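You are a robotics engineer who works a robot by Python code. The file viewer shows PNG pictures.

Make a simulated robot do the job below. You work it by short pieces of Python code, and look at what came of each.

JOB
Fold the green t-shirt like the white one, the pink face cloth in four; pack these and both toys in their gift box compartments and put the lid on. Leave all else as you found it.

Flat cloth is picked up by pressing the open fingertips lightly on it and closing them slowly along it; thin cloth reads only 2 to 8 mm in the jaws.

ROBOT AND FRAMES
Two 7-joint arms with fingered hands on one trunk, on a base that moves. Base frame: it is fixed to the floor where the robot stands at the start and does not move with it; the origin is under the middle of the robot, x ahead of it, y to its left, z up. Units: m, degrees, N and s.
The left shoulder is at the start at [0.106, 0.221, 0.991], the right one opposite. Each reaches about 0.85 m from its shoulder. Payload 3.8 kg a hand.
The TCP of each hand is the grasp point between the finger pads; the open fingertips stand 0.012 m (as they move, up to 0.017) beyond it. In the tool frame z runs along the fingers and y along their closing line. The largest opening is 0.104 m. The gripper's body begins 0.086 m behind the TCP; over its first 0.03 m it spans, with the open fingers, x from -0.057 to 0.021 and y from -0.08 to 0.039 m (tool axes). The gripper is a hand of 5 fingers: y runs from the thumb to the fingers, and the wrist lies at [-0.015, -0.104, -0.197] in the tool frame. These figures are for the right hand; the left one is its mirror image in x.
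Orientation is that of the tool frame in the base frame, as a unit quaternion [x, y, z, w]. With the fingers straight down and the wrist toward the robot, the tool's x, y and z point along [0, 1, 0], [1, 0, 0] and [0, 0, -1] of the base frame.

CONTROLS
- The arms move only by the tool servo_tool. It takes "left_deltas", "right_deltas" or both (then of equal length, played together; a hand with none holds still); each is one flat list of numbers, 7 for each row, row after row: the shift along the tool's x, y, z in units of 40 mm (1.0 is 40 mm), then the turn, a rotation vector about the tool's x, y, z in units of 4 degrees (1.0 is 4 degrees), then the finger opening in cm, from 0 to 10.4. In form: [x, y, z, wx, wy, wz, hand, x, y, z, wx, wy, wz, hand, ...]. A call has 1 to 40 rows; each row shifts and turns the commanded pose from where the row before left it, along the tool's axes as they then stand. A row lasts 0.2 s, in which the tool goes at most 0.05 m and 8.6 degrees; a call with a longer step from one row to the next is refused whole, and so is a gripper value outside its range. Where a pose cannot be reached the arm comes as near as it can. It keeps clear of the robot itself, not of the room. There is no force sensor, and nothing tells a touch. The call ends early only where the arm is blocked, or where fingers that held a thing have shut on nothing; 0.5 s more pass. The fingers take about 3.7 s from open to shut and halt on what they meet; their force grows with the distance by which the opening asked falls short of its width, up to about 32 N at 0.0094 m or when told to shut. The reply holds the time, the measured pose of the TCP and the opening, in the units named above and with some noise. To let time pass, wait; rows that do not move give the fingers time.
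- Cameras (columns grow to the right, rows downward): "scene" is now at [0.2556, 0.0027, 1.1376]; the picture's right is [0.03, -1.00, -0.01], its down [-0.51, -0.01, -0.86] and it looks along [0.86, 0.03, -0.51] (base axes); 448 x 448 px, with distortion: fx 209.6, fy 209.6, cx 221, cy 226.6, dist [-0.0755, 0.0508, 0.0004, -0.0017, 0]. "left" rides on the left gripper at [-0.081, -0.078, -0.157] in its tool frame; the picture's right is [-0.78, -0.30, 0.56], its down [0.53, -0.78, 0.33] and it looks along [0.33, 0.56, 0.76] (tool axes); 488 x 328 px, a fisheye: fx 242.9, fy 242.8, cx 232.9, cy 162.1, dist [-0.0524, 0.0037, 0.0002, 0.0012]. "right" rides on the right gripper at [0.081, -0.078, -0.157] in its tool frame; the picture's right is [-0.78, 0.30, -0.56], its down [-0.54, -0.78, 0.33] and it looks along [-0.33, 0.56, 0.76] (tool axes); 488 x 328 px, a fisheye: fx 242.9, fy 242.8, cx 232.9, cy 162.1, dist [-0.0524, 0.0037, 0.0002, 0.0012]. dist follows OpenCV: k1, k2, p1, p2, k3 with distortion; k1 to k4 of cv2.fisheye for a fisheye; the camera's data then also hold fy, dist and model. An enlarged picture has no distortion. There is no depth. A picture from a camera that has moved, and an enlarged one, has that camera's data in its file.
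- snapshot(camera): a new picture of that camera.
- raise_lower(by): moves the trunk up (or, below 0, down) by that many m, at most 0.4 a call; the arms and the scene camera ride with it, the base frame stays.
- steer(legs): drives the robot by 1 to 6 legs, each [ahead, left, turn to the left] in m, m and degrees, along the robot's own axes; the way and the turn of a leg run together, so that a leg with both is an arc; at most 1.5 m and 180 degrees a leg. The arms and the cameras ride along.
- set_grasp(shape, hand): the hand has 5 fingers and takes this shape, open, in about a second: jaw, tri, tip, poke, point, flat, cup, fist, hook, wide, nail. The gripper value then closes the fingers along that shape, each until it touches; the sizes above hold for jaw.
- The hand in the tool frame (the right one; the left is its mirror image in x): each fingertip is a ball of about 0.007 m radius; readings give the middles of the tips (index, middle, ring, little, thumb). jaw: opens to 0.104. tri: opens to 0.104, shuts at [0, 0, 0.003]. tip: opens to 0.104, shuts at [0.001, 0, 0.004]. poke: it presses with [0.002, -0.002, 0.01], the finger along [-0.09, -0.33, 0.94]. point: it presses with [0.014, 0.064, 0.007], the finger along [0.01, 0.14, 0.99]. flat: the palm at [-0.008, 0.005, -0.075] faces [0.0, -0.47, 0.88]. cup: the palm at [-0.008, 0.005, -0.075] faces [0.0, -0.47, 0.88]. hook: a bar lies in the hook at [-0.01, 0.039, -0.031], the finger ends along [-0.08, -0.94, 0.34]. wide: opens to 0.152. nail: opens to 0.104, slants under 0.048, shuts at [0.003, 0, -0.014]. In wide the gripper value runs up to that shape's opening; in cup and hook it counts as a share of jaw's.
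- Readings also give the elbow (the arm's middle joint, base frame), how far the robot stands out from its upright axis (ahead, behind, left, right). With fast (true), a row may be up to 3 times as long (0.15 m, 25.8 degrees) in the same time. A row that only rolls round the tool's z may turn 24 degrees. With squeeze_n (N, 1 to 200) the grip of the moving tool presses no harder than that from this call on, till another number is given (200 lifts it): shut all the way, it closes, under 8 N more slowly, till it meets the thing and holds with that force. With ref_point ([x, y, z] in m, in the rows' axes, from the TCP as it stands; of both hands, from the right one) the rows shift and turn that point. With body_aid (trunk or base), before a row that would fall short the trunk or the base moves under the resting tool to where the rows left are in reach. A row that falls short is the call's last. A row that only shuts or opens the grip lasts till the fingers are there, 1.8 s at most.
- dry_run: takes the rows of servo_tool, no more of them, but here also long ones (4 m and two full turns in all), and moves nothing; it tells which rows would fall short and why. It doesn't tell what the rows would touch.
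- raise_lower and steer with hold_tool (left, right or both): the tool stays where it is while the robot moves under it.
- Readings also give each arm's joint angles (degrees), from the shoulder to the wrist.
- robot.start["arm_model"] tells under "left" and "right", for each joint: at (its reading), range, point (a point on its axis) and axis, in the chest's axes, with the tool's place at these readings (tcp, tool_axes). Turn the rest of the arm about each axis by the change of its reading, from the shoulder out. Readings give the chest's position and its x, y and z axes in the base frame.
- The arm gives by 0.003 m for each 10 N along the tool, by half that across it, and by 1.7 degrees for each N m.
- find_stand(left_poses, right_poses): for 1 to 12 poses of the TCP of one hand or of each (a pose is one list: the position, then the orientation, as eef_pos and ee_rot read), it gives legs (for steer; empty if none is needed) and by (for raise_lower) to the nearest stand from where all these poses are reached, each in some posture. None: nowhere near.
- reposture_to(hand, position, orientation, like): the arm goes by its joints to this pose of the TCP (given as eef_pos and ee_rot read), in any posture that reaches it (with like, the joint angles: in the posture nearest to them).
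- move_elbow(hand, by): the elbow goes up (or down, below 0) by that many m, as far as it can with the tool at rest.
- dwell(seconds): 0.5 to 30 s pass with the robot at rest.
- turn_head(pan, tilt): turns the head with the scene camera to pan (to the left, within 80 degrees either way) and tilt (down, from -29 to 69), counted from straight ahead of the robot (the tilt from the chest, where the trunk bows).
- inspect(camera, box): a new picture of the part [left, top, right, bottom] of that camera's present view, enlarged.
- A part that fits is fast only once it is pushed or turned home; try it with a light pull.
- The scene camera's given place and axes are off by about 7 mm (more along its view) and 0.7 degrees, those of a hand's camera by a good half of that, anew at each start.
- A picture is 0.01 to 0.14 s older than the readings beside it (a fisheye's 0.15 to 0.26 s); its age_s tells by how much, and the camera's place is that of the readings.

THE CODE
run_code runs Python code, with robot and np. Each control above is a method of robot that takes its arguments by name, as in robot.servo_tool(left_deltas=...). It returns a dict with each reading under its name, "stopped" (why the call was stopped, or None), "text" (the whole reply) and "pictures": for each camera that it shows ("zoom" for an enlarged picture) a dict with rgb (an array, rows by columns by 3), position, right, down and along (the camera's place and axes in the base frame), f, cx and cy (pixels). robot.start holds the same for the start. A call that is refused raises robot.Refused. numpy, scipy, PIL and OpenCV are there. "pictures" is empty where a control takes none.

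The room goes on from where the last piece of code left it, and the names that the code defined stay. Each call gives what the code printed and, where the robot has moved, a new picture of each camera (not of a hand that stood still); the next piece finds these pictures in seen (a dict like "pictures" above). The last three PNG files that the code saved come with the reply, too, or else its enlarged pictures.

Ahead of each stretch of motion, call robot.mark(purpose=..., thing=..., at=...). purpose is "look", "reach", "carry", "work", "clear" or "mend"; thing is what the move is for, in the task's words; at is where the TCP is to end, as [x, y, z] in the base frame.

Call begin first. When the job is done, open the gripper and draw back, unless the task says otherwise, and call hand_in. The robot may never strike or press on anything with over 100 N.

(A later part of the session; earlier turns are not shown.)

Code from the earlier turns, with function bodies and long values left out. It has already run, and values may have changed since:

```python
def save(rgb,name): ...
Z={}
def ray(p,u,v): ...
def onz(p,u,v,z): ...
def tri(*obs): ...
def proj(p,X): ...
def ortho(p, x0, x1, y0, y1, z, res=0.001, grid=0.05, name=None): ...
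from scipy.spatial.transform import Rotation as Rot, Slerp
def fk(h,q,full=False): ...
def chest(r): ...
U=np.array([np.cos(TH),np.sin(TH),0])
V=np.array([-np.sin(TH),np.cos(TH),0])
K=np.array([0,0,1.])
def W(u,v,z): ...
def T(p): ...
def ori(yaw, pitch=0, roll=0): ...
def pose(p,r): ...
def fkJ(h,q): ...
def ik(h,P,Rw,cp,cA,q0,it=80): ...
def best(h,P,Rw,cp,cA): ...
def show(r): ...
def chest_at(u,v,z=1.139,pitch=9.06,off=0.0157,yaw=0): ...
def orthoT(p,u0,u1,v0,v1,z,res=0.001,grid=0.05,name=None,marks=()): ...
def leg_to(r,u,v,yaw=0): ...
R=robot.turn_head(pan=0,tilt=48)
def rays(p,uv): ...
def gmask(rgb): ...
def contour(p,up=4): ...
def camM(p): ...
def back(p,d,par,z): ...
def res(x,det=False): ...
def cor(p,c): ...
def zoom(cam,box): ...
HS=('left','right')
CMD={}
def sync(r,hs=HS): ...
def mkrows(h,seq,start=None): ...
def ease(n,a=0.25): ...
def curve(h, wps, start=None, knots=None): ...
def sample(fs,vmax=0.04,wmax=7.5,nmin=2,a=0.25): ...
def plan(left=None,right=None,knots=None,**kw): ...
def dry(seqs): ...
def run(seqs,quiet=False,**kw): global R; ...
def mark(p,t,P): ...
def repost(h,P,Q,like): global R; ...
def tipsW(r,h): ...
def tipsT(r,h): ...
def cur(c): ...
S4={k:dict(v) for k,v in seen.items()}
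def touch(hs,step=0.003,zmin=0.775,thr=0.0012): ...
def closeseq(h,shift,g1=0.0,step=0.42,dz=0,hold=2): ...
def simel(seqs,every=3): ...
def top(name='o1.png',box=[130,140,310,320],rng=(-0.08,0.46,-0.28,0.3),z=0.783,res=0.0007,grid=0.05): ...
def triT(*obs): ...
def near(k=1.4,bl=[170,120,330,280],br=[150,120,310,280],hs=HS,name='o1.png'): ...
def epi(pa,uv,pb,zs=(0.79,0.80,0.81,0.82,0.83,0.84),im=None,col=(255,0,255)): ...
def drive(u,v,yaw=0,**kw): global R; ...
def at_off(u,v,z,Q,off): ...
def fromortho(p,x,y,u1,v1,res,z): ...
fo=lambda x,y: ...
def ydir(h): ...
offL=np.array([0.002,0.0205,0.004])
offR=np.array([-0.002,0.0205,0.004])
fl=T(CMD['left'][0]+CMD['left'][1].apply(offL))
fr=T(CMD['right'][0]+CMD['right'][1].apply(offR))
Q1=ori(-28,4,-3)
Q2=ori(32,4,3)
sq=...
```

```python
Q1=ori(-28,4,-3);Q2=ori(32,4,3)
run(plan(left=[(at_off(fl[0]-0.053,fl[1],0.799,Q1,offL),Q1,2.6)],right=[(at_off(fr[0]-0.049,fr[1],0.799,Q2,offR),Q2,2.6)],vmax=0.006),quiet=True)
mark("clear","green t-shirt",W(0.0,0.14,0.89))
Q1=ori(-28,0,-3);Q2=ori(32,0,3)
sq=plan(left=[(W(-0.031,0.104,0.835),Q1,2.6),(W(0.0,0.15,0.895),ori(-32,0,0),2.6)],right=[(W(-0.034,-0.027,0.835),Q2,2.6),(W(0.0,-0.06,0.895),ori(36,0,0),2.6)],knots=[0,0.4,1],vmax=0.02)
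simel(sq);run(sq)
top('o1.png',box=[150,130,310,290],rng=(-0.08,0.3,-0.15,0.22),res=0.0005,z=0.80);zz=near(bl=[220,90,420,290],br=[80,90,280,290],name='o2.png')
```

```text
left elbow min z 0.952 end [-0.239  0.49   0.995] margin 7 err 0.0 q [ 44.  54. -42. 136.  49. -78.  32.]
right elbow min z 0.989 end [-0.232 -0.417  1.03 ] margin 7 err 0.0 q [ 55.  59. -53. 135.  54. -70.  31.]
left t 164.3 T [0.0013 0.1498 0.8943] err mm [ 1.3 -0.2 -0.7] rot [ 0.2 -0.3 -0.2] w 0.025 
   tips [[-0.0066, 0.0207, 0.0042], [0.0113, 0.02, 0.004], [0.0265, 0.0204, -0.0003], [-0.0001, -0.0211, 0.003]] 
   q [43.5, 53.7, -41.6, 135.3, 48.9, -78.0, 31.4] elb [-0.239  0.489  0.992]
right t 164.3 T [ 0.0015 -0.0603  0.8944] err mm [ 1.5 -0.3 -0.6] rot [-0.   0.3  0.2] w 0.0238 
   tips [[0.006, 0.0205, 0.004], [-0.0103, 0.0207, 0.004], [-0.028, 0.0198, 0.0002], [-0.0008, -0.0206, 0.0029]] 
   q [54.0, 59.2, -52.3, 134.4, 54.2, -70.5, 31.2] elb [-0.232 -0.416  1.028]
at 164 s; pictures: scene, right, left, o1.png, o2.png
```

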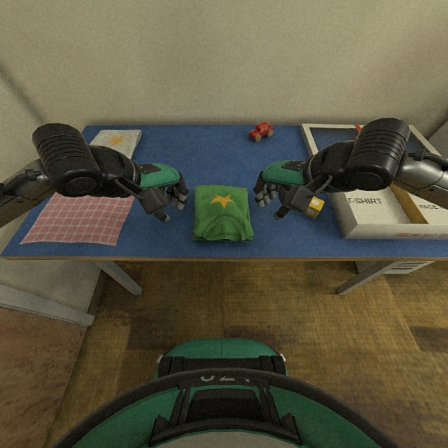

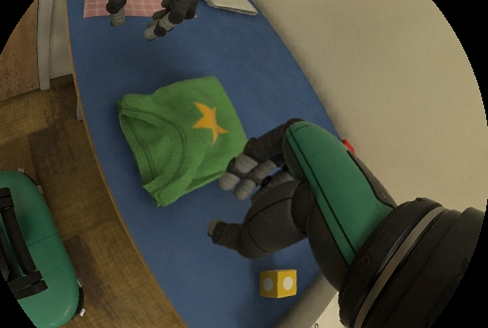

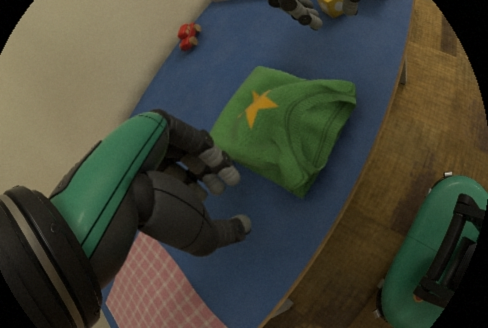

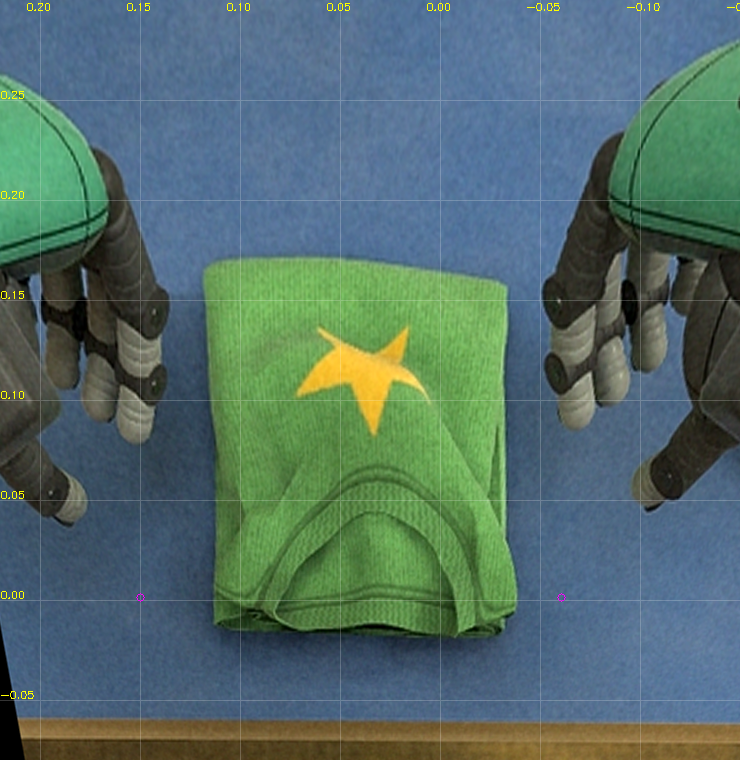

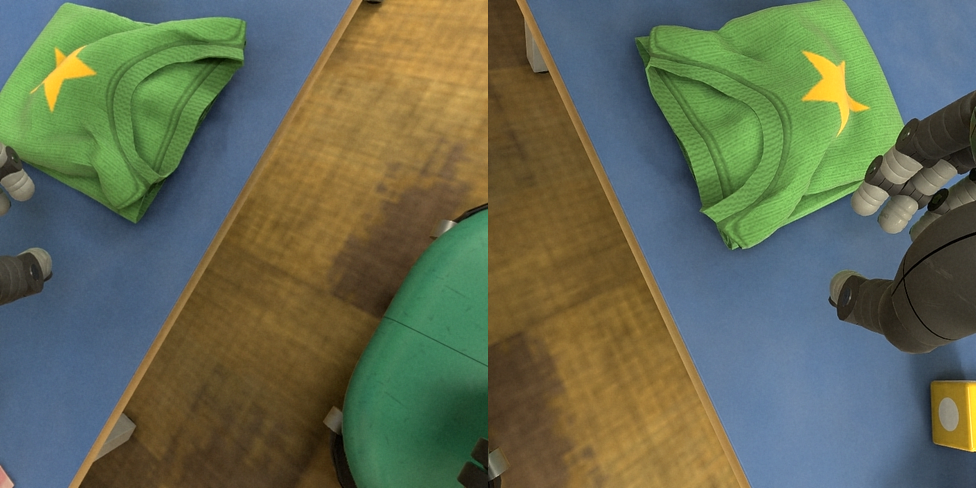

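```python
A,B=zz['left'],zz['right']
print('star low',triT((A,96,72),(B,315,98)))
print('star Lmid',triT((A,52,113),(B,314,50)))
print('collar front',triT((A,139,84),(B,268,116)))
print('collar tip R',triT((A,243,63),(B,212,211)))
zw=zoom('scene',[75,115,150,190]);zw0=cor(Z['wh3'],'scene')
zp=zoom('scene',[15,150,145,280]);orthoT(zp,-0.06,0.3,0.26,0.62,0.78,name='o1.png',res=0.0005,grid=0.025)
orthoT(cor(Z['pk3'],'scene'),-0.06,0.3,0.26,0.62,0.78,name='o2.png',res=0.0005,grid=0.025)
save(np.clip(zw['rgb']*1.3,0,255),'o3.png')
```

```text
star low (array([0.0597, 0.0359, 0.826 ]), [0.0001, 0.0001])
star Lmid (array([0.0853, 0.0741, 0.8159]), [0.0002, 0.0002])
collar front (array([0.0254, 0.0341, 0.8216]), [0.0005, 0.0005])
collar tip R (array([-0.0231, -0.0052,  0.8034]), [0.0013, 0.0013])
at 164 s; pictures: o1.png, o2.png, o3.png
```

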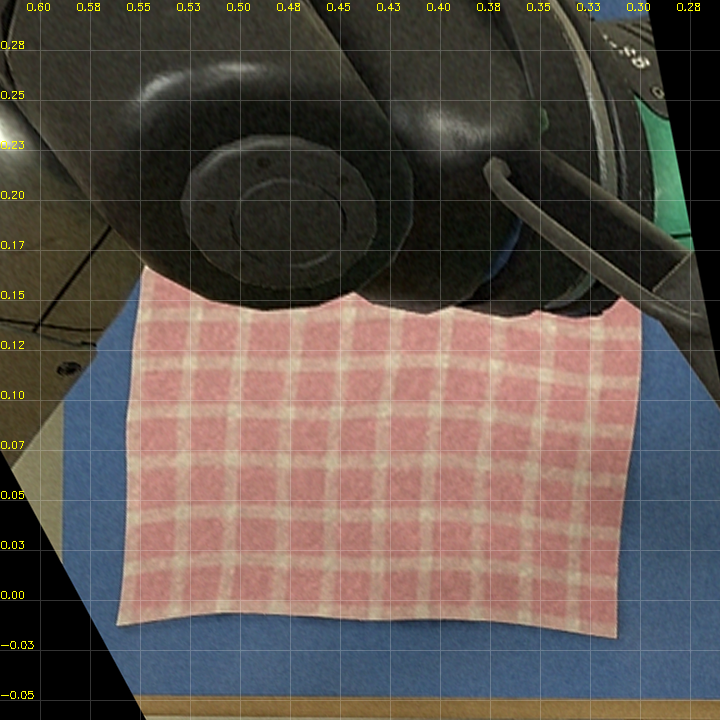

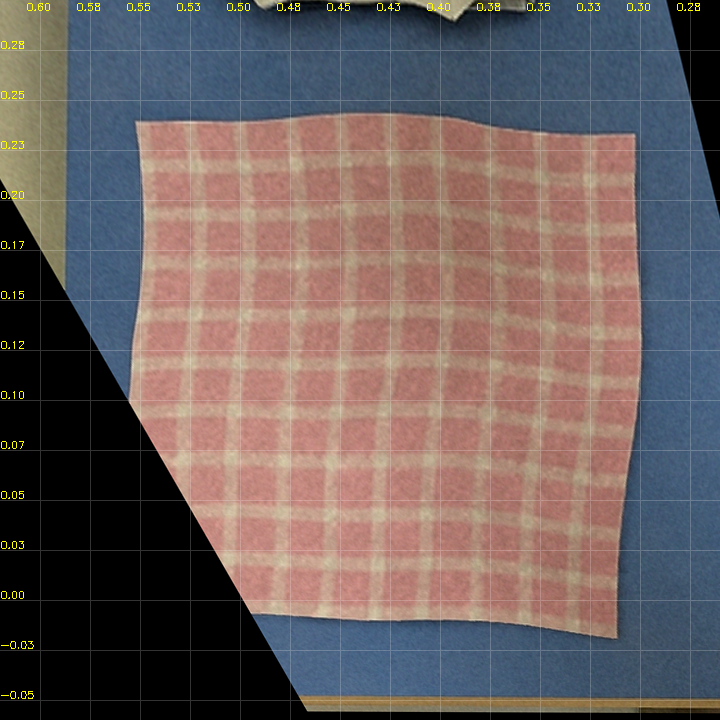

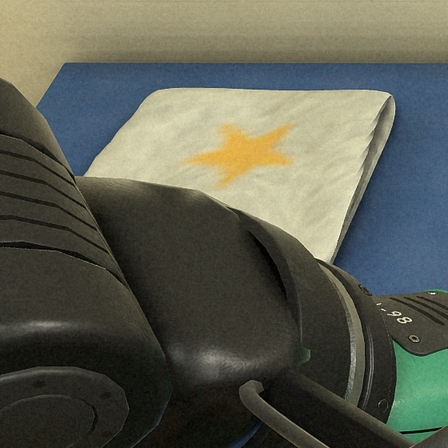

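```python
mark("work","green t-shirt",W(0.05,0.04,0.80))
R=robot.set_grasp(shape="flat",hand="right")
ft=np.array(R['right_fingertips']);print(R['right_gripper_width'],ft)
n=np.array([0,-0.47,0.88]);n/=np.linalg.norm(n);palm=np.array([-0.008,0.005,-0.075]);print((ft-palm)@n,(ft-palm)@np.array([0,0.88,0.47]))
CMD['right'][2]=10.4
Qp=ori(15,28,0)
mid=palm+0.055*np.array([0,0.88,0.47])+np.array([-0.006,0,0])
sq=plan(right=[(at_off(0.068,0.034,0.865,Qp,mid),Qp,10.4),(at_off(0.068,0.038,0.835,Qp,mid),Qp,10.4)],left=[(W(0.06,0.22,0.90),ori(-28,0,0),3.0),(W(0.08,0.24,0.90),ori(-28,0,0),3.0)],knots=[0,0.75,1],vmax=0.025)
simel(sq);dry(sq);P,Q,_=sq['right'][-1];print('cam',T(P+Q.apply([0.081,-0.078,-0.157])),'wrist',T(P+Q.apply([-0.015,-0.104,-0.197])),'tcp',T(P))
```

```text
0.096 [[ 0.0123  0.0917 -0.0204]
 [-0.0112  0.1029 -0.0141]
 [-0.0315  0.0915 -0.0183]
 [-0.0542  0.0705 -0.0295]
 [ 0.0467  0.0533 -0.0464]]
[0.0073 0.0076 0.0093 0.0093 0.0025] [0.102  0.1148 0.1028 0.079  0.0559]
left elbow min z 0.993 end [-0.25   0.508  1.018] margin 9 err 0.2 q [ 45.  60. -35. 120.  60. -70.  18.]
right elbow min z 0.903 end [-0.258 -0.322  0.903] margin 9 err 0.2 q [ 31.  35. -69. 118. -26. -60.  72.]
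dry 13 every row is in reach
left fingertips at the last pose, as now bent (base frame): [[0.659, 0.091, 0.895], [0.665, 0.107, 0.895], [0.671, 0.121, 0.899], [0.678, 0.136, 0.911], [0.623, 0.111, 0.896]]
right fingertips at the last pose, as now bent (base frame): [[0.691, -0.057, 0.827], [0.711, -0.073, 0.828], [0.709, -0.097, 0.825], [0.695, -0.127, 0.826], [0.635, -0.042, 0.832]]
cam [-0.1176  0.0866  0.8685] wrist [-0.133  -0.0169  0.8916] tcp [0.0411 0.0453 0.7665]
at 165 s; pictures: scene, right
```

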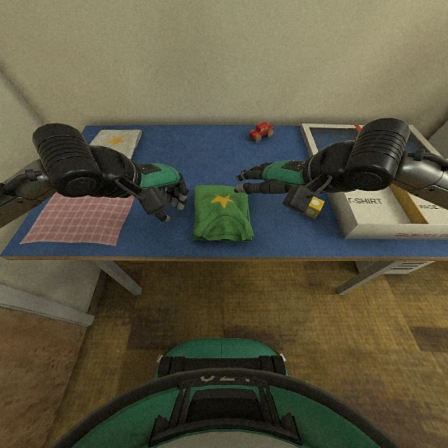

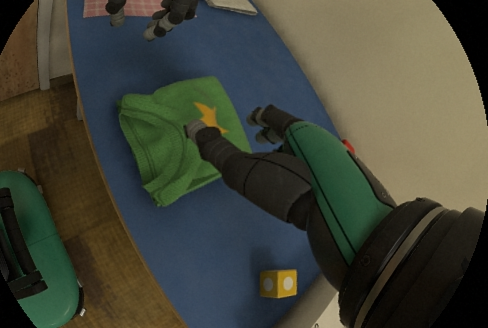

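```python
Qp=ori(15,33,0)
sq=plan(right=[(at_off(0.072,0.034,0.865,Qp,mid),Qp,10.4),(at_off(0.072,0.038,0.818,Qp,mid),Qp,10.4)],left=[(W(0.06,0.20,0.90),ori(-28,0,0),3.0),(W(0.08,0.22,0.90),ori(-28,0,0),3.0)],knots=[0,0.62,1],vmax=0.02)
dry(sq);run(sq)
for zt in(0.810,0.803):
    run(plan(right=[(at_off(0.072,0.038,zt,Qp,mid),Qp,10.4)],nmin=2))
    if R['right_eef_pos'][2]-CMD['right'][0][2]>0.002 or R['stopped']: break
zz=near(bl=[250,60,450,260],br=[110,60,330,280])
```

```text
dry 20 every row is in reach
left fingertips at the last pose, as now bent (base frame): [[0.662, 0.071, 0.895], [0.668, 0.087, 0.895], [0.674, 0.101, 0.899], [0.681, 0.116, 0.911], [0.626, 0.091, 0.896]]
right fingertips at the last pose, as now bent (base frame): [[0.696, -0.056, 0.814], [0.716, -0.072, 0.816], [0.714, -0.096, 0.812], [0.699, -0.126, 0.811], [0.639, -0.042, 0.815]]
left t 170.2 T [0.0813 0.2194 0.8992] err mm [ 1.3 -0.6 -0.8] rot [-0.2 -0.1  0.1] w 0.0288 
   tips [[-0.0063, 0.0221, 0.0035], [0.01, 0.0232, 0.0038], [0.0266, 0.0223, -0.0001], [0.0015, -0.022, 0.0028]] 
   q [46.0, 56.1, -36.5, 120.2, 56.9, -72.4, 19.6] elb [-0.237  0.497  1.007]
right t 170.2 T [0.0521 0.0463 0.7468] err mm [ 1.1 -0.5 -0.9] rot [ 0.2  0.1 -0.2] w 0.096 
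   tips [[0.011, 0.0957, -0.0242], [-0.0105, 0.1064, -0.0185], [-0.0332, 0.0981, -0.0234], [0.0416, 0.0565, -0.0466]] 
   q [27.2, 33.3, -67.3, 112.3, -36.8, -54.0, 77.0] elb [-0.272 -0.315  0.892]
right t 170.9 T [0.0525 0.0463 0.739 ] err mm [ 1.5 -0.6 -0.7] rot [ 0.1  0.1 -0.2] w 0.096 
   tips [[0.011, 0.0957, -0.0242], [-0.0105, 0.1064, -0.0185], [-0.0332, 0.0981, -0.0234], [0.0416, 0.0565, -0.0466]] 
   q [26.7, 32.9, -67.3, 110.9, -38.0, -53.1, 78.0] elb [-0.274 -0.313  0.891]
right t 171.6 T [0.0517 0.0467 0.7321] err mm [ 0.8 -0.2 -0.6] rot [ 0.2  0.1 -0.2] w 0.096 
   tips [[0.011, 0.0957, -0.0242], [-0.0105, 0.1064, -0.0185], [-0.0332, 0.0981, -0.0234], [0.0399, 0.0552, -0.0469]] 
   q [27.3, 32.9, -68.5, 109.8, -38.8, -53.0, 79.6] elb [-0.272 -0.313  0.891]
at 172 s; pictures: scene, right, left, o1.png
```

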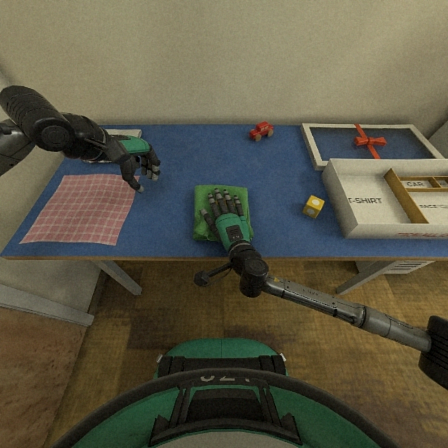

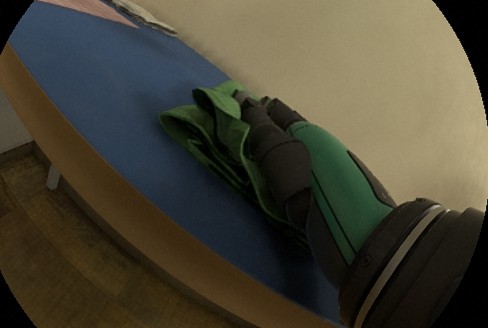

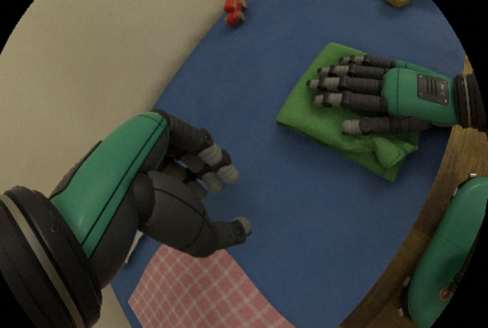

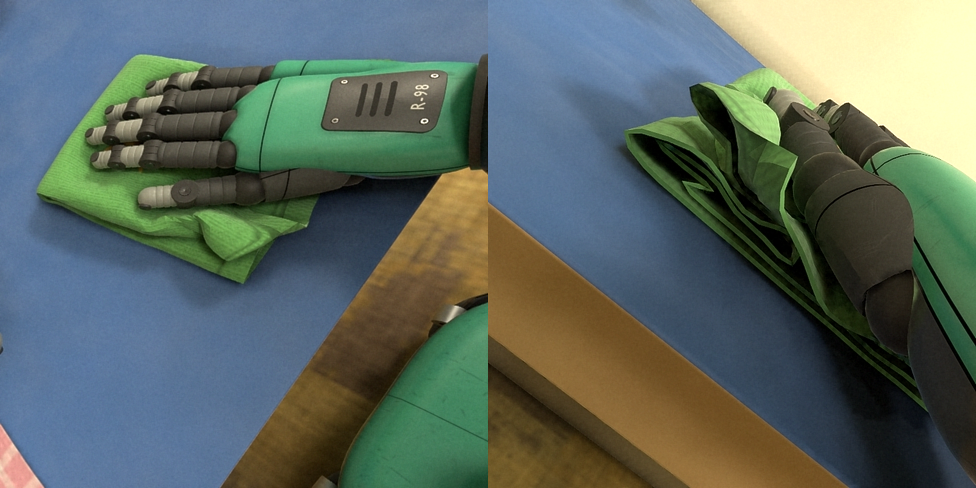

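```python
run(plan(right=[(at_off(0.072,0.038,0.798,Qp,mid),Qp,10.4)],nmin=3))
mark("clear","green t-shirt",at_off(0.09,0.05,0.90,ori(20,15,0),mid))
sq=plan(right=[(at_off(0.072,0.038,0.84,Qp,mid),Qp,10.4),(at_off(0.10,0.0,0.955,ori(20,10,0),mid),ori(20,10,0),10.4)],knots=[0,0.35,1],vmax=0.025)
simel(sq);run(sq)
top('o1.png',box=[150,130,310,290],rng=(-0.08,0.3,-0.15,0.22),res=0.0005,z=0.80);zz=near(bl=[260,30,440,210],br=[100,100,300,300],name='o2.png')
```

```text
right t 172.6 T [0.0522 0.046  0.7287] err mm [ 1.3 -0.9  1. ] rot [ 0.1  0.1 -0.2] w 0.096 
   tips [[0.011, 0.0957, -0.0242], [-0.0105, 0.1064, -0.0185], [-0.0332, 0.0981, -0.0234], [0.0399, 0.0561, -0.0464]] 
   q [27.1, 32.7, -68.5, 109.1, -39.5, -52.5, 80.2] elb [-0.273 -0.313  0.89 ]
right elbow min z 0.89 end [-0.195 -0.348  0.967] margin 15 err 0.2 q [ 50.  40. -53. 129.  26. -80.  47.]
right t 175.4 T [ 0.0547 -0.0025  0.8968] err mm [ 0.8 -0.5 -0.5] rot [-0.1 -0.2  0.1] w 0.096 
   tips [[0.011, 0.0957, -0.0242], [-0.0105, 0.1064, -0.0185], [-0.0332, 0.0981, -0.0234], [0.0399, 0.0561, -0.0464]] 
   q [50.2, 40.4, -53.3, 129.1, 26.0, -79.8, 47.6] elb [-0.194 -0.349  0.967]
at 175 s; pictures: scene, right, o1.png, o2.png
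```

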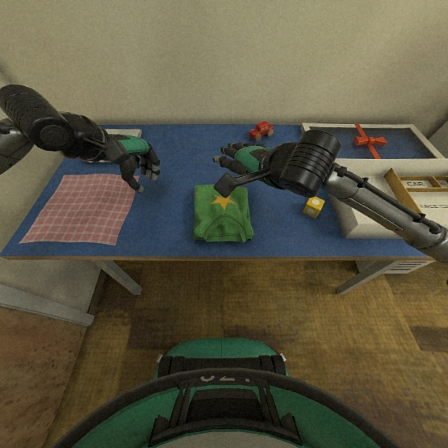

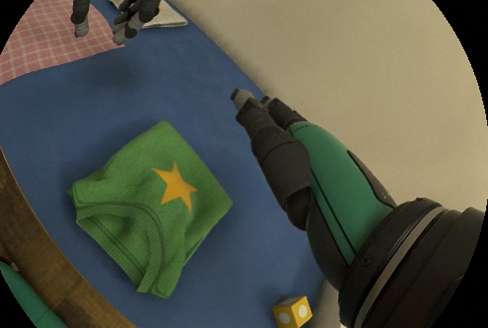

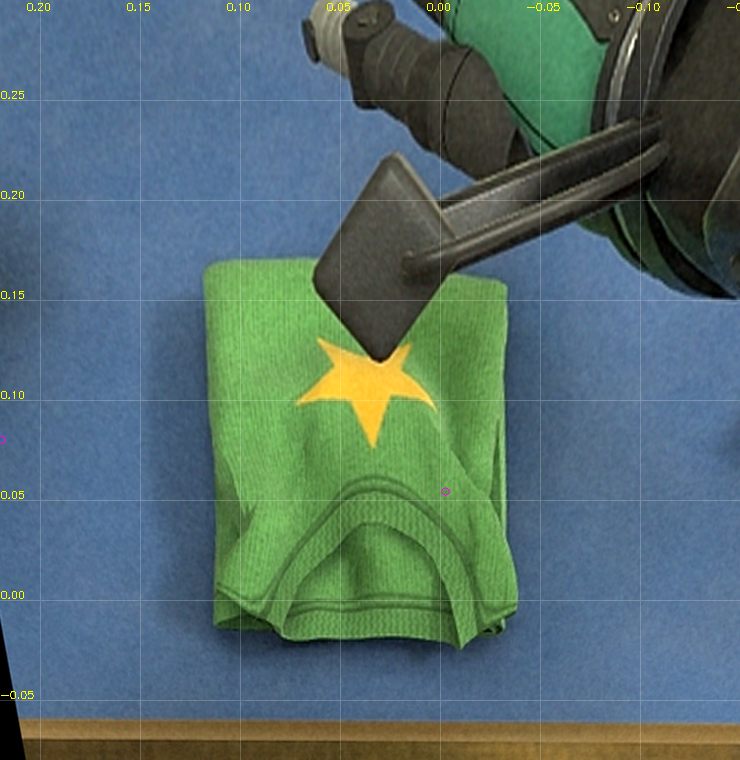

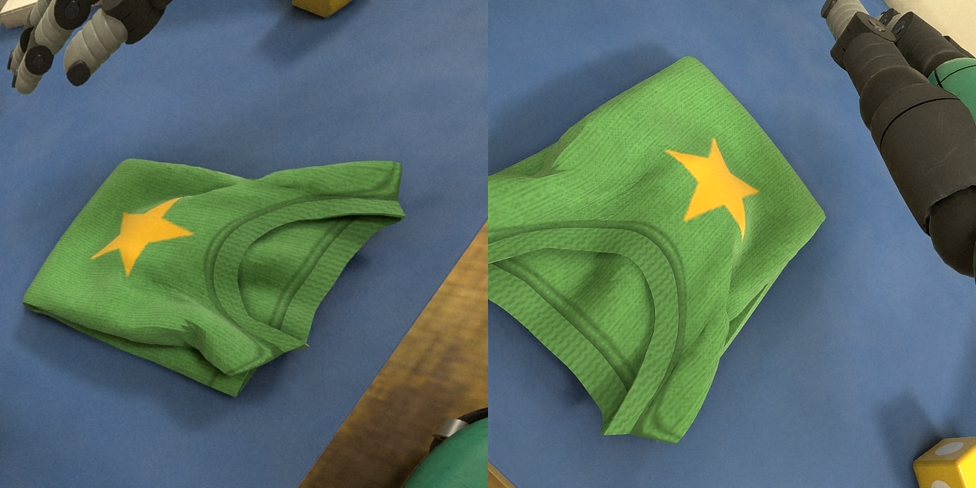

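```python
A,B=zz['left'],zz['right']
print('star low',triT((A,193,234),(B,684-488,221)))
print('collar front',triT((A,238,270),(B,635-488,262)))
print('collar tip R',triT((A,405,215),(B,604-488,435)))
print('corner R',triT((A,401,162),(B,680-488,441)))
print('fold L',triT((A,24,302),(B,688-488,57)))
for nm,p in(('S4r',cor(S4['right'],'right')),):
    for uv in [(165,113),(47,30),(230,30)]: print(uv,onz(p,*uv,0))
for bu,bv,by in[(-0.36,0.21,22),(-0.37,0.24,18),(-0.35,0.25,20)]:
    cp,cA=chest_at(bu,bv,yaw=by);print(bu,bv,by)
    for h,u,v,yaw,pit in[('left',0.225,0.535,-5,0),('right',0.22,0.32,12,0),('left',0.01,0.54,-5,32),('right',0.005,0.33,12,32),('left',-0.02,0.54,-5,8),('right',-0.02,0.33,12,8),('right',0.055,0.54,90,0),('right',0.055,0.32,90,34)]:
        q,ep,mg,el=ik(h,W(u,v,0.79),ori(yaw,pit),cp,cA,R[h+'_joint angles']);print('  ',h,u,v,q.round(0),round(ep,1),round(mg),'elbow base',el.round(2))
```

```text
star low (array([0.0628, 0.0329, 0.8115]), [0.0, 0.0])
collar front (array([0.0358, 0.035 , 0.7859]), [0.0032, 0.0032])
collar tip R (array([-0.0246, -0.0146,  0.7897]), [0.0007, 0.0007])
corner R (array([-0.0088, -0.0426,  0.7973]), [0.0005, 0.0005])
fold L (array([0.1625, 0.1187, 0.798 ]), [0.0003, 0.0003])
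(165, 113) [0.4133 0.6248 0.    ]
(47, 30) [-0.4981  0.513  -0.    ]
(230, 30) [0.2668 1.6997 0.    ]
-0.36 0.21 22
   left 0.225 0.535 [ 61.  20. -50.  68.  44. -59.   6.] 0.0 43 elbow base [0.31 0.42 0.97]
   right 0.22 0.32 [ 51.  30. -53.  97.  18. -81.  59.] 0.0 34 elbow base [ 0.59 -0.16  0.95]
   left 0.01 0.54 [ -5.  57. -21. 125.   2. -19.  44.] 0.1 19 elbow base [0.02 0.44 0.96]
   right 0.005 0.33 [ 28.  28. -81. 124. -46. -98.  83.] 0.2 17 elbow base [ 0.5  -0.2   0.88]
   left -0.02 0.54 [ 19.  68. -37. 129.  34. -45.  33.] 0.0 15 elbow base [0.06 0.49 1.01]
   right -0.02 0.33 [  35.   26.  -73.  130.  -13. -106.   80.] 0.0 9 elbow base [ 0.53 -0.18  0.89]
   right 0.055 0.54 [ 65.   7. -70.  76.  58. -58.  -8.] 0.0 30 elbow base [ 0.59 -0.03  0.98]
   right 0.055 0.32 [  94.   59. -127.  113.   52.   18.   13.] 0.0 20 elbow base [ 0.63 -0.27  1.1 ]
-0.37 0.24 18
   left 0.225 0.535 [ 59.  23. -50.  72.  41. -60.  12.] 0.0 46 elbow base [0.31 0.45 0.97]
   right 0.22 0.32 [ 52.  29. -54.  95.  20. -78.  56.] 0.0 37 elbow base [ 0.57 -0.16  0.95]
   left 0.01 0.54 [ -9.  56. -20. 128.  -9. -23.  53.] 0.0 16 elbow base [0.02 0.47 0.96]
   right 0.005 0.33 [ 27.  32. -79. 127. -46. -92.  82.] 0.1 17 elbow base [ 0.47 -0.21  0.88]
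   left -0.02 0.54 [ 16.  68. -36. 133.  27. -48.  42.] 0.0 11 elbow base [0.07 0.52 1.01]
   right -0.02 0.33 [  34.   29.  -73.  132.  -12. -102.   77.] 0.0 12 elbow base [ 0.5  -0.19  0.89]
   right 0.055 0.54 [ 65.   7. -70.  77.  61. -58. -12.] 0.0 30 elbow base [ 0.57 -0.03  0.98]
   right 0.055 0.32 [ 104.   52. -140.  110.   54.   26.   16.] 0.0 7 elbow base [ 0.61 -0.24  1.13]
-0.35 0.25 20
   left 0.225 0.535 [ 58.  23. -51.  77.  40. -61.  14.] 0.0 46 elbow base [0.31 0.46 0.96]
   right 0.22 0.32 [ 48.  35. -53. 103.  20. -80.  59.] 0.2 35 elbow base [ 0.59 -0.16  0.95]
   left 0.01 0.54 [-10.  55. -21. 130. -11. -24.  53.] 0.0 14 elbow base [0.02 0.47 0.96]
   right 0.005 0.33 [ 24.  34. -81. 130. -49. -95.  84.] 0.0 14 elbow base [ 0.49 -0.2   0.89]
   left -0.02 0.54 [ 16.  68. -38. 135.  25. -49.  42.] 0.0 9 elbow base [0.07 0.53 1.01]
   right -0.02 0.33 [  32.   32.  -74.  136.  -15. -105.   79.] 0.0 8 elbow base [ 0.52 -0.18  0.89]
   right 0.055 0.54 [ 63.  12. -70.  85.  58. -59.  -6.] 0.0 35 elbow base [ 0.59 -0.03  0.97]
   right 0.055 0.32 [  99.   62. -135.  115.   46.   21.   17.] 0.0 12 elbow base [ 0.62 -0.26  1.11]
at 175 s; pictures: none, as the robot has not moved
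```

```python
def rel(P,Q,b_from,b_to):
    # pose that a hand must have now, to be at P,Q after the base goes from b_from to b_to (u,v,yaw)
    Rf=Rot.from_euler('z',b_from[2]-b_to[2],degrees=True)
    return W(b_from[0],b_from[1],0)+Rf.apply(P-W(b_to[0],b_to[1],0)),Rf*Q
def basenow(): t=T(list(R['robot x, y, heading'][:2])+[0]);return (t[0],t[1],R['robot x, y, heading'][2]-7.6)
mark("reach","pink face cloth",W(0.215,0.322,0.79))
R=robot.set_grasp(shape="jaw",hand="right")
b0=basenow();b1=(-0.36,0.21,22)
QL=ori(-4,1);QR=ori(4,1)
a=rel(W(0.205,0.525,0.87),QL,b0,b1);b=rel(W(0.20,0.322,0.87),QR,b0,b1)
sq=plan(left=[(a[0],a[1],2.8)],right=[(b[0]+K*0.02,b[1],2.8)],nmin=13)
print(T(a[0]),T(b[0]));simel(sq);dry(sq)
for h,x in(('left',-0.081),('right',0.081)): P,Q,_=sq[h][-1];print(h,T(P+Q.apply([x,-0.078,-0.157])))
```

```text
[0.2246 0.1239 0.87  ] [ 0.1436 -0.0623  0.87  ]
left elbow min z 0.985 end [-0.129  0.368  0.992] margin 24 err 0.0 q [ 64.  25. -48.  81.  45. -69.  13.]
right elbow min z 0.965 end [-0.148 -0.291  0.971] margin 15 err 0.1 q [  58.   27.  -50.  105.   20. -100.   65.]
dry 13 every row is in reach
left fingertips at the last pose, as now bent (base frame): [[0.821, -0.005, 0.866], [0.826, 0.011, 0.866], [0.831, 0.026, 0.87], [0.838, 0.041, 0.882], [0.781, 0.015, 0.866]]
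right fingertips at the last pose, as now bent (base frame): [[0.805, -0.193, 0.888], [0.803, -0.21, 0.887], [0.8, -0.226, 0.891], [0.792, -0.241, 0.91], [0.69, -0.175, 0.887]]
left [0.1165 0.0867 1.0256]
right [0.0921 0.0397 1.0456]
at 176 s; pictures: scene
```

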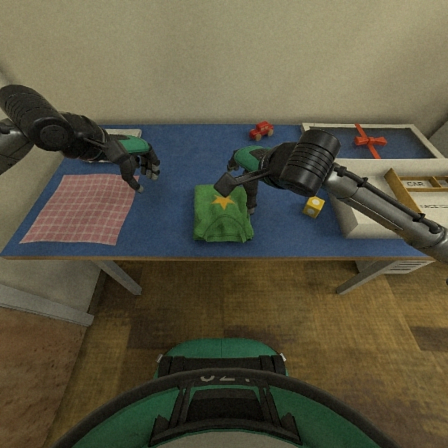

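```python
QL=ori(-15,1);QR=ori(16,1)
a=rel(W(0.205,0.53,0.86),QL,b0,b1);b=rel(W(0.20,0.318,0.87),QR,b0,b1)
sq=plan(left=[(a[0],a[1],2.8)],right=[(b[0],b[1],2.8)],nmin=13)
simel(sq);dry(sq)
for h,x in(('left',-0.081),('right',0.081)): P,Q,_=sq[h][-1];print(h,T(P+Q.apply([x,-0.078,-0.157])))
run(sq,quiet=True)
drive(*b1)
print(T(R['left_eef_pos']),T(R['right_eef_pos']),R['left_elbow'])
zz=near(bl=[160,110,360,310],br=[120,110,320,310])
```

```text
left elbow min z 0.986 end [-0.129  0.37   0.993] margin 24 err 0.0 q [ 64.  25. -48.  77.  54. -66.  -2.]
right elbow min z 0.967 end [-0.164 -0.315  0.97 ] margin 15 err 0.2 q [ 56.  33. -51. 107.  25. -90.  56.]
dry 13 every row is in reach
left fingertips at the last pose, as now bent (base frame): [[0.819, -0.004, 0.856], [0.827, 0.011, 0.856], [0.835, 0.025, 0.86], [0.845, 0.038, 0.872], [0.784, 0.024, 0.856]]
right fingertips at the last pose, as now bent (base frame): [[0.802, -0.185, 0.868], [0.804, -0.202, 0.867], [0.804, -0.219, 0.871], [0.802, -0.234, 0.89], [0.686, -0.194, 0.868]]
left [0.1133 0.1126 1.0156]
right [0.0705 0.0231 1.0256]
drive None [-0.3669  0.2108  0.    ] 21.9 chest [-0.351   0.2153  1.1399]
[0.2015 0.5324 0.8606] [0.1967 0.3198 0.8704] [0.2949, 0.4432, 0.992]
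at 184 s; pictures: scene, right, left, o1.png
```

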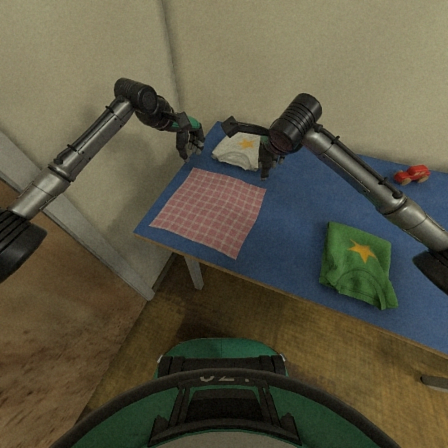

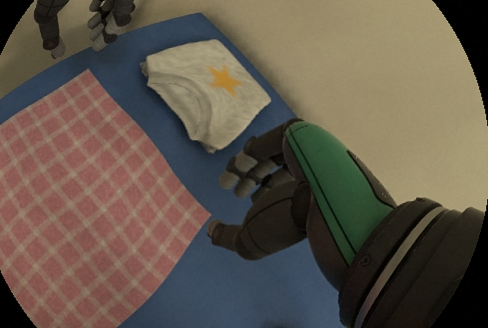

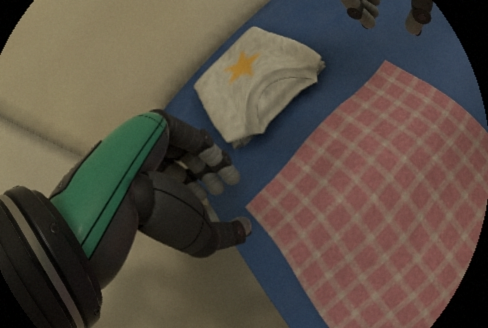

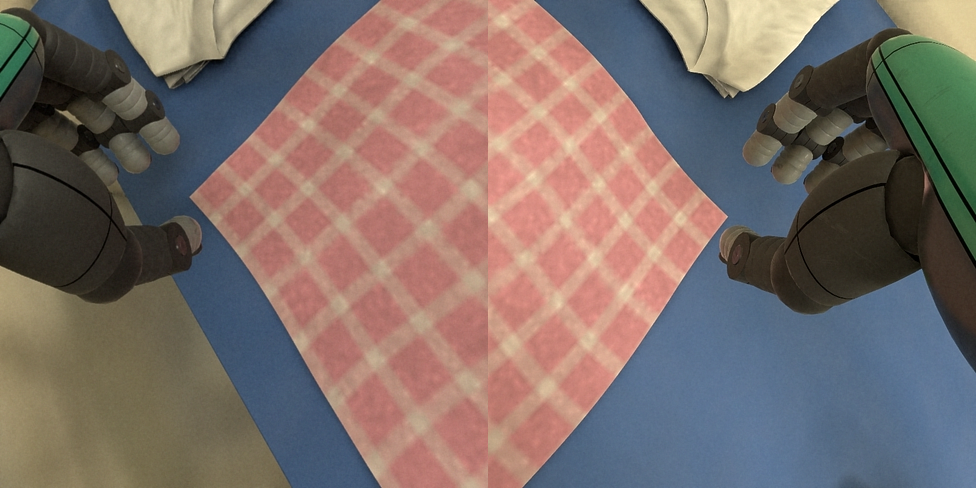

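```python
A,B=zz['left'],zz['right']
cL=T(onz(A,190,198,0.78));cR=T(onz(B,728-488,216,0.78));print(cL,cR)
a=orthoT(A,0.15,0.31,0.45,0.6,0.78,res=0.0004,grid=0.02);b=orthoT(B,0.15,0.31,0.25,0.40,0.78,res=0.0004,grid=0.02)
save(np.hstack([a,b]),'o1.png')
def topP(name='o2.png',z=0.78,rng=(-0.07,0.33,0.22,0.62)): return top(name,box=[135,135,285,285],rng=rng,res=0.0006,z=z,grid=0.025)
topP();
```

```text
[0.2353 0.551  0.78  ] [0.2315 0.2972 0.78  ]
at 184 s; pictures: o1.png, o2.png
```

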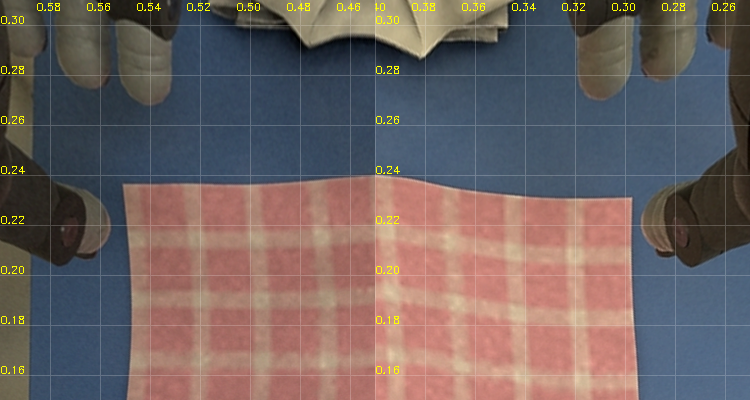

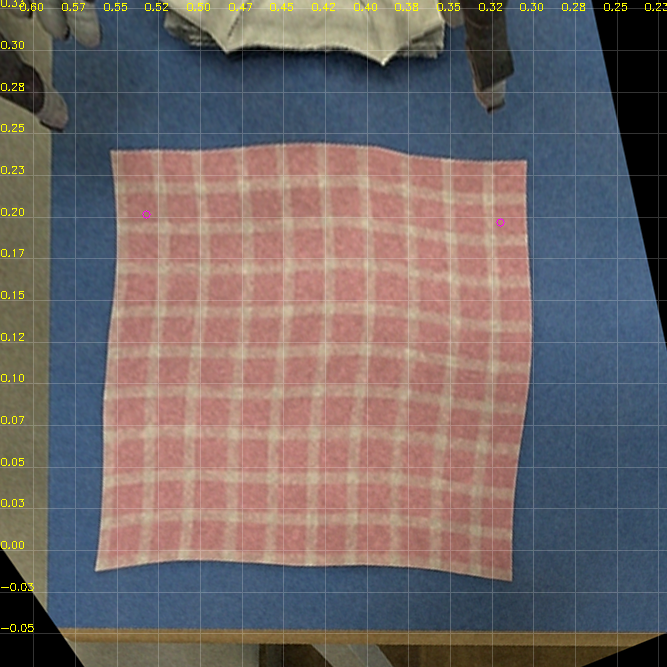

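```python
QL=ori(-15,1.5);QR=ori(16,1.5)
run(plan(left=[(W(0.2085,0.533,0.815),QL,2.8),(W(0.2085,0.533,0.7875),QL,2.8)],right=[(W(0.204,0.3155,0.815),QR,2.8),(W(0.204,0.3155,0.7865),QR,2.8)],knots=[0,0.5,1],vmax=0.011))
def press_to(hs,want=0.0025):
    sq={}
    for h in hs:
        e=R[h+'_eef_pos'][2]-CMD[h][0][2];sq[h]=-(want-e)
    return sq
dz=press_to(HS);print(dz)
zz=near(bl=[170,130,300,260],br=[160,130,290,260])
```

```text
left t 187.2 T [0.2089 0.535  0.7904] err mm [0.4 2.  2.9] rot [-0.1 -0.1  0.1] w 0.029 
   tips [[-0.0062, 0.021, 0.0047], [0.011, 0.0206, 0.0037], [0.0266, 0.0223, -0.0001], [0.0, -0.0222, 0.0032]] 
   q [59.4, 22.1, -48.2, 68.8, 52.4, -57.5, -7.6] elb [-0.22   0.606  0.972]
right t 187.2 T [0.2039 0.3166 0.7887] err mm [-0.1  1.1  2.2] rot [ 0.3 -0.  -0.1] w 0.0275 
   tips [[0.0053, 0.0207, 0.0041], [-0.0112, 0.021, 0.0047], [-0.0266, 0.0216, -0.0003], [0.0002, -0.0205, 0.0024]] 
   q [48.1, 32.4, -52.7, 100.8, 18.3, -78.5, 56.9] elb [-0.015 -0.032  0.945]
{'left': np.float64(0.00040000000000012465), 'right': np.float64(-0.0003000000000000203)}
at 187 s; pictures: scene, right, left, o1.png
```

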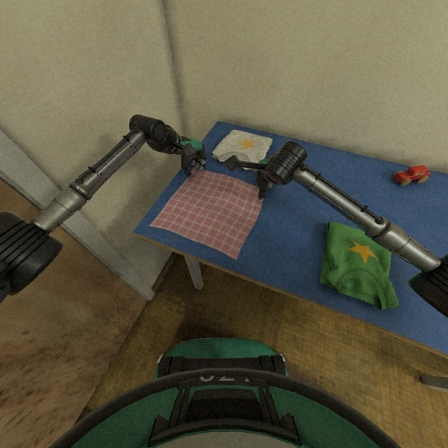

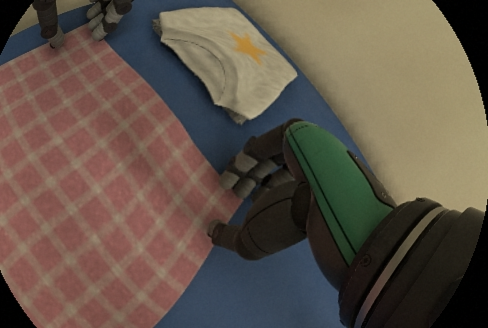

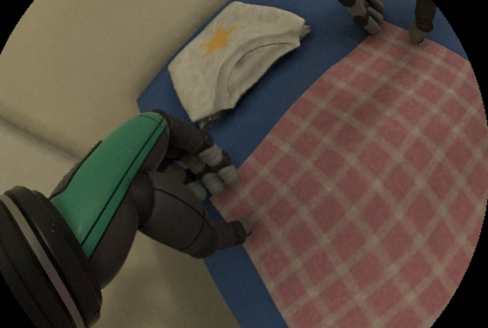

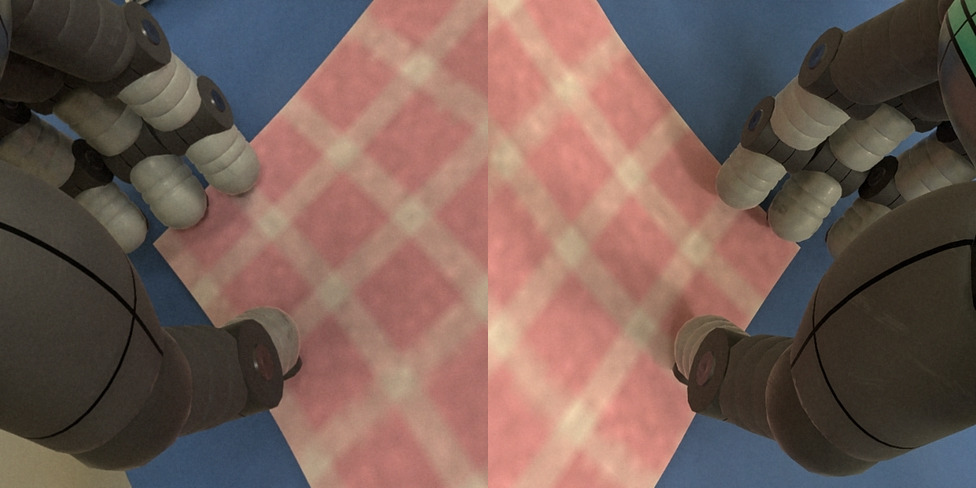

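```python
mark("work","pink face cloth",W(0.015,0.54,0.80))
run({'left':closeseq('left',-U*0.013-V*0.003,step=0.35),'right':closeseq('right',-U*0.013+V*0.003,step=0.35)})
if not R['stopped']: run(plan(left=[(W(0.189,0.530,0.82),ori(-15,3),0)],right=[(W(0.185,0.3185,0.82),ori(16,3),0)],vmax=0.008))
zz=near(bl=[160,110,360,310],br=[120,110,320,310]);topP();
```

```text
left t 189.7 T [0.1956 0.5309 0.7889] err mm [0.1 0.9 1.4] rot [-0.3 -0.2  0.1] w 0.0018 
   tips [[-0.0068, 0.007, 0.0027], [0.0106, 0.0034, 0.0005], [0.0283, 0.0026, -0.0004], [-0.0002, 0.006, -0.003]] 
   q [57.1, 24.4, -48.0, 73.8, 51.6, -57.8, -5.4] elb [-0.233  0.613  0.965]
right t 189.7 T [0.1904 0.3196 0.788 ] err mm [-0.6  1.1  1.5] rot [ 0.1 -0.  -0.1] w 0.0 
   tips [[0.0089, 0.0042, 0.005], [-0.0119, 0.0005, 0.004], [-0.0269, 0.0001, -0.0001], [-0.0009, 0.0007, 0.0022]] 
   q [47.2, 32.3, -53.1, 103.0, 17.1, -80.0, 58.2] elb [-0.019 -0.033  0.941]
left t 191.4 T [0.1893 0.5314 0.8184] err mm [ 0.3  1.4 -1.6] rot [0.2 0.  0.1] w 0.0013 
   tips [[-0.0076, 0.0073, 0.0036], [0.0119, 0.0036, 0.0025], [0.0271, 0.0038, -0.0004], [-0.0008, 0.0046, -0.003]] 
   q [57.3, 27.0, -46.7, 79.7, 51.7, -60.7, -2.9] elb [-0.24   0.624  0.97 ]
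right t 191.4 T [0.1856 0.3196 0.8195] err mm [ 0.6  1.1 -0.5] rot [ 0.1 -0.4 -0.2] w 0.0 
   tips [[0.0091, 0.0034, 0.0023], [-0.011, -0.0047, -0.0006], [-0.0264, 0.0035, 0.0002], [-0.0007, 0.0092, -0.0011]] 
   q [49.1, 33.5, -53.0, 107.6, 17.7, -83.9, 59.0] elb [-0.012 -0.036  0.95 ]
at 192 s; pictures: scene, right, left, o1.png, o2.png
```

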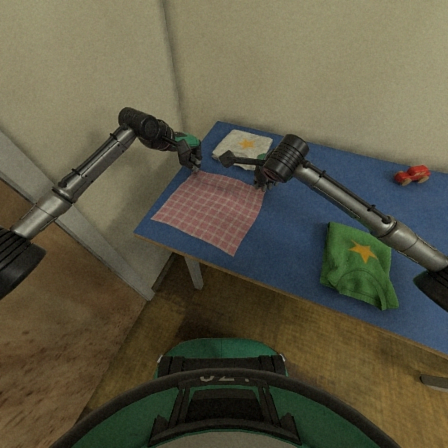

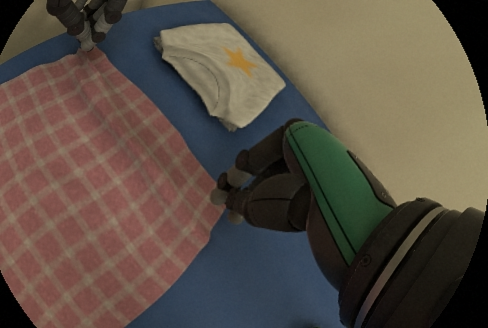

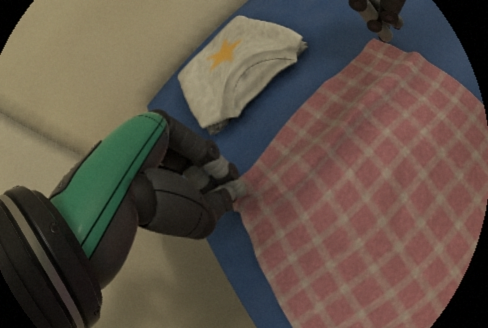

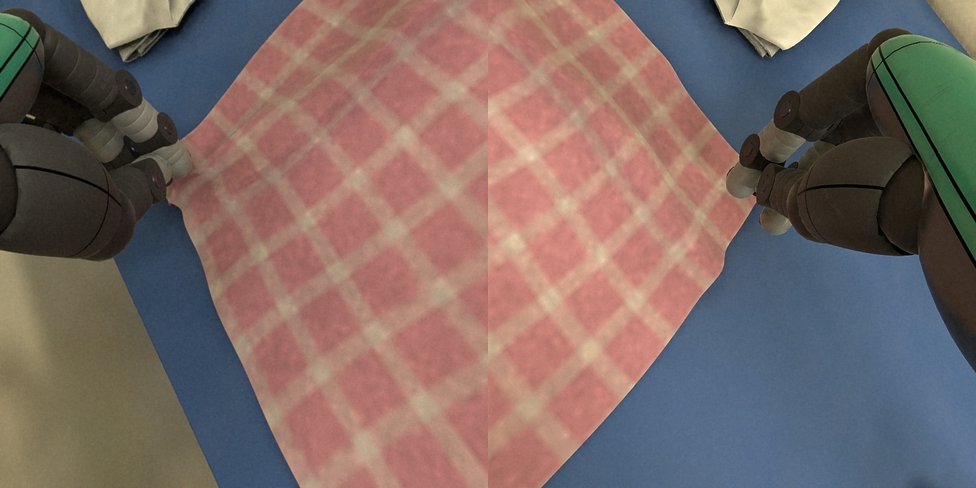

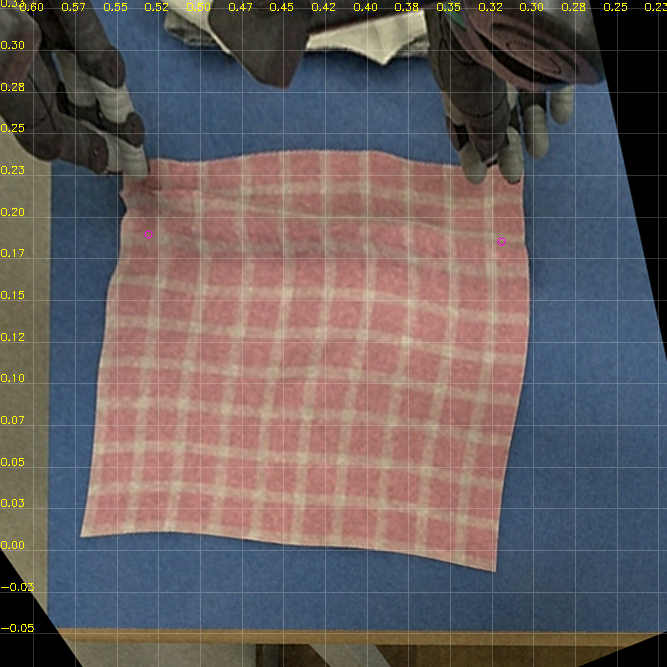

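```python
mark("mend","pink face cloth",W(0.195,0.318,0.786))
QR=ori(12,2.5)
run(plan(right=[(W(0.192,0.319,0.815),QR,3.8),(W(0.194,0.319,0.7852),QR,3.8)],knots=[0,0.6,1],nmin=12,vmax=0.008))
zz=near(br=[160,130,290,260],hs=['right']);print(tipsT(R,'right'))
```

```text
STOPPED stopped in row 5 (left hand): the held thing left the tool; the commanded pose is now the measured one
t: 192.8
left_eef_pos: [0.7114, 0.4067, 0.8182]
left_ee_rot: [0.752, 0.659, 0.016, 0.018]
left_gripper_width: 0.0
left_shape: jaw
left_fingertips: [[-0.0072, 0.0045, 0.0041], [0.0112, 0.0036, 0.0047], [0.0271, 0.0038, -0.0004], [0.0429, 0.0045, -0.0122], [-0.0004, -0.0066, 0.0027]]
left_joint angles: [57.3, 27.0, -46.7, 79.7, 51.7, -60.7, -3.0]
left_elbow: [0.273, 0.4408, 0.9699]
right_eef_pos: [0.7387, 0.1968, 0.8177]
right_ee_rot: [0.561, 0.827, 0.018, 0.017]
right_gripper_width: 0.0109
right_shape: jaw
right_fingertips: [[0.0111, 0.0123, 0.0063], [-0.0143, 0.0132, 0.0041], [-0.0282, 0.0129,
right t 192.8 T [0.1886 0.3197 0.8177] err mm [-5.4  0.7 32.5] rot [-0.3 -0.4 -2.1] w 0.0109 
   tips [[0.0111, 0.0123, 0.0063], [-0.0143, 0.0132, 0.0041], [-0.0282, 0.0129, 0.0004], [-0.0045, -0.0163, 0.0008]] 
   q [49.2, 32.6, -52.9, 106.5, 16.8, -84.9, 60.3] elb [-0.012 -0.031  0.948]
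[[0.1982 0.3334 0.8119]
 [0.2051 0.309  0.8144]
 [0.208  0.2955 0.8182]
 [0.2136 0.2822 0.8313]
 [0.174  0.3113 0.8161]]
at 193 s; pictures: scene, right, o1.png
```

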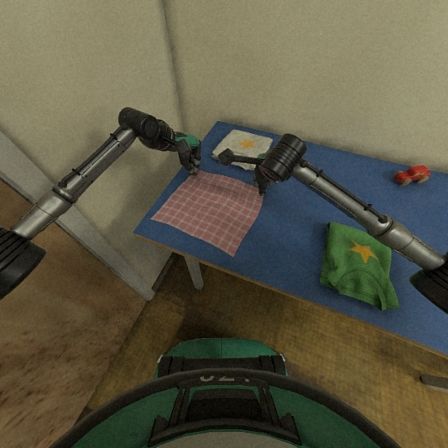

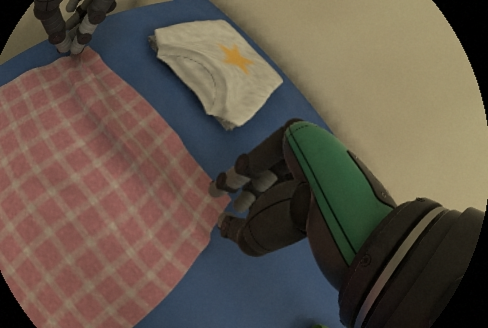

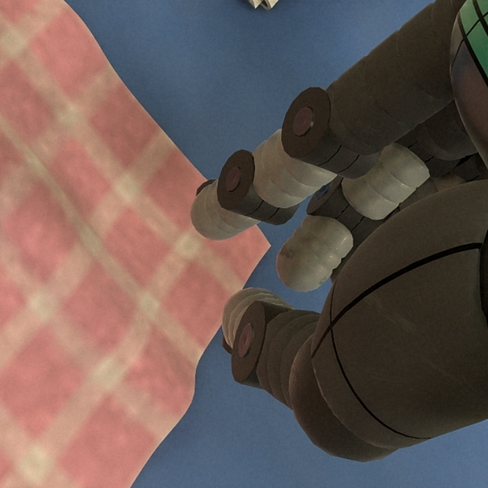

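```python
sync(R);CMD['right'][2]=1.1
A=zoom('left',[190,150,290,250]);B=zoom('right',[45,20,115,90])
save(np.clip(np.hstack([A['rgb'],B['rgb']])*1.6,0,255),'o1.png');print(T(onz(zz['right'],270,245,0.78)))
```

```text
[0.2263 0.3042 0.78  ]
at 193 s; pictures: o1.png
```

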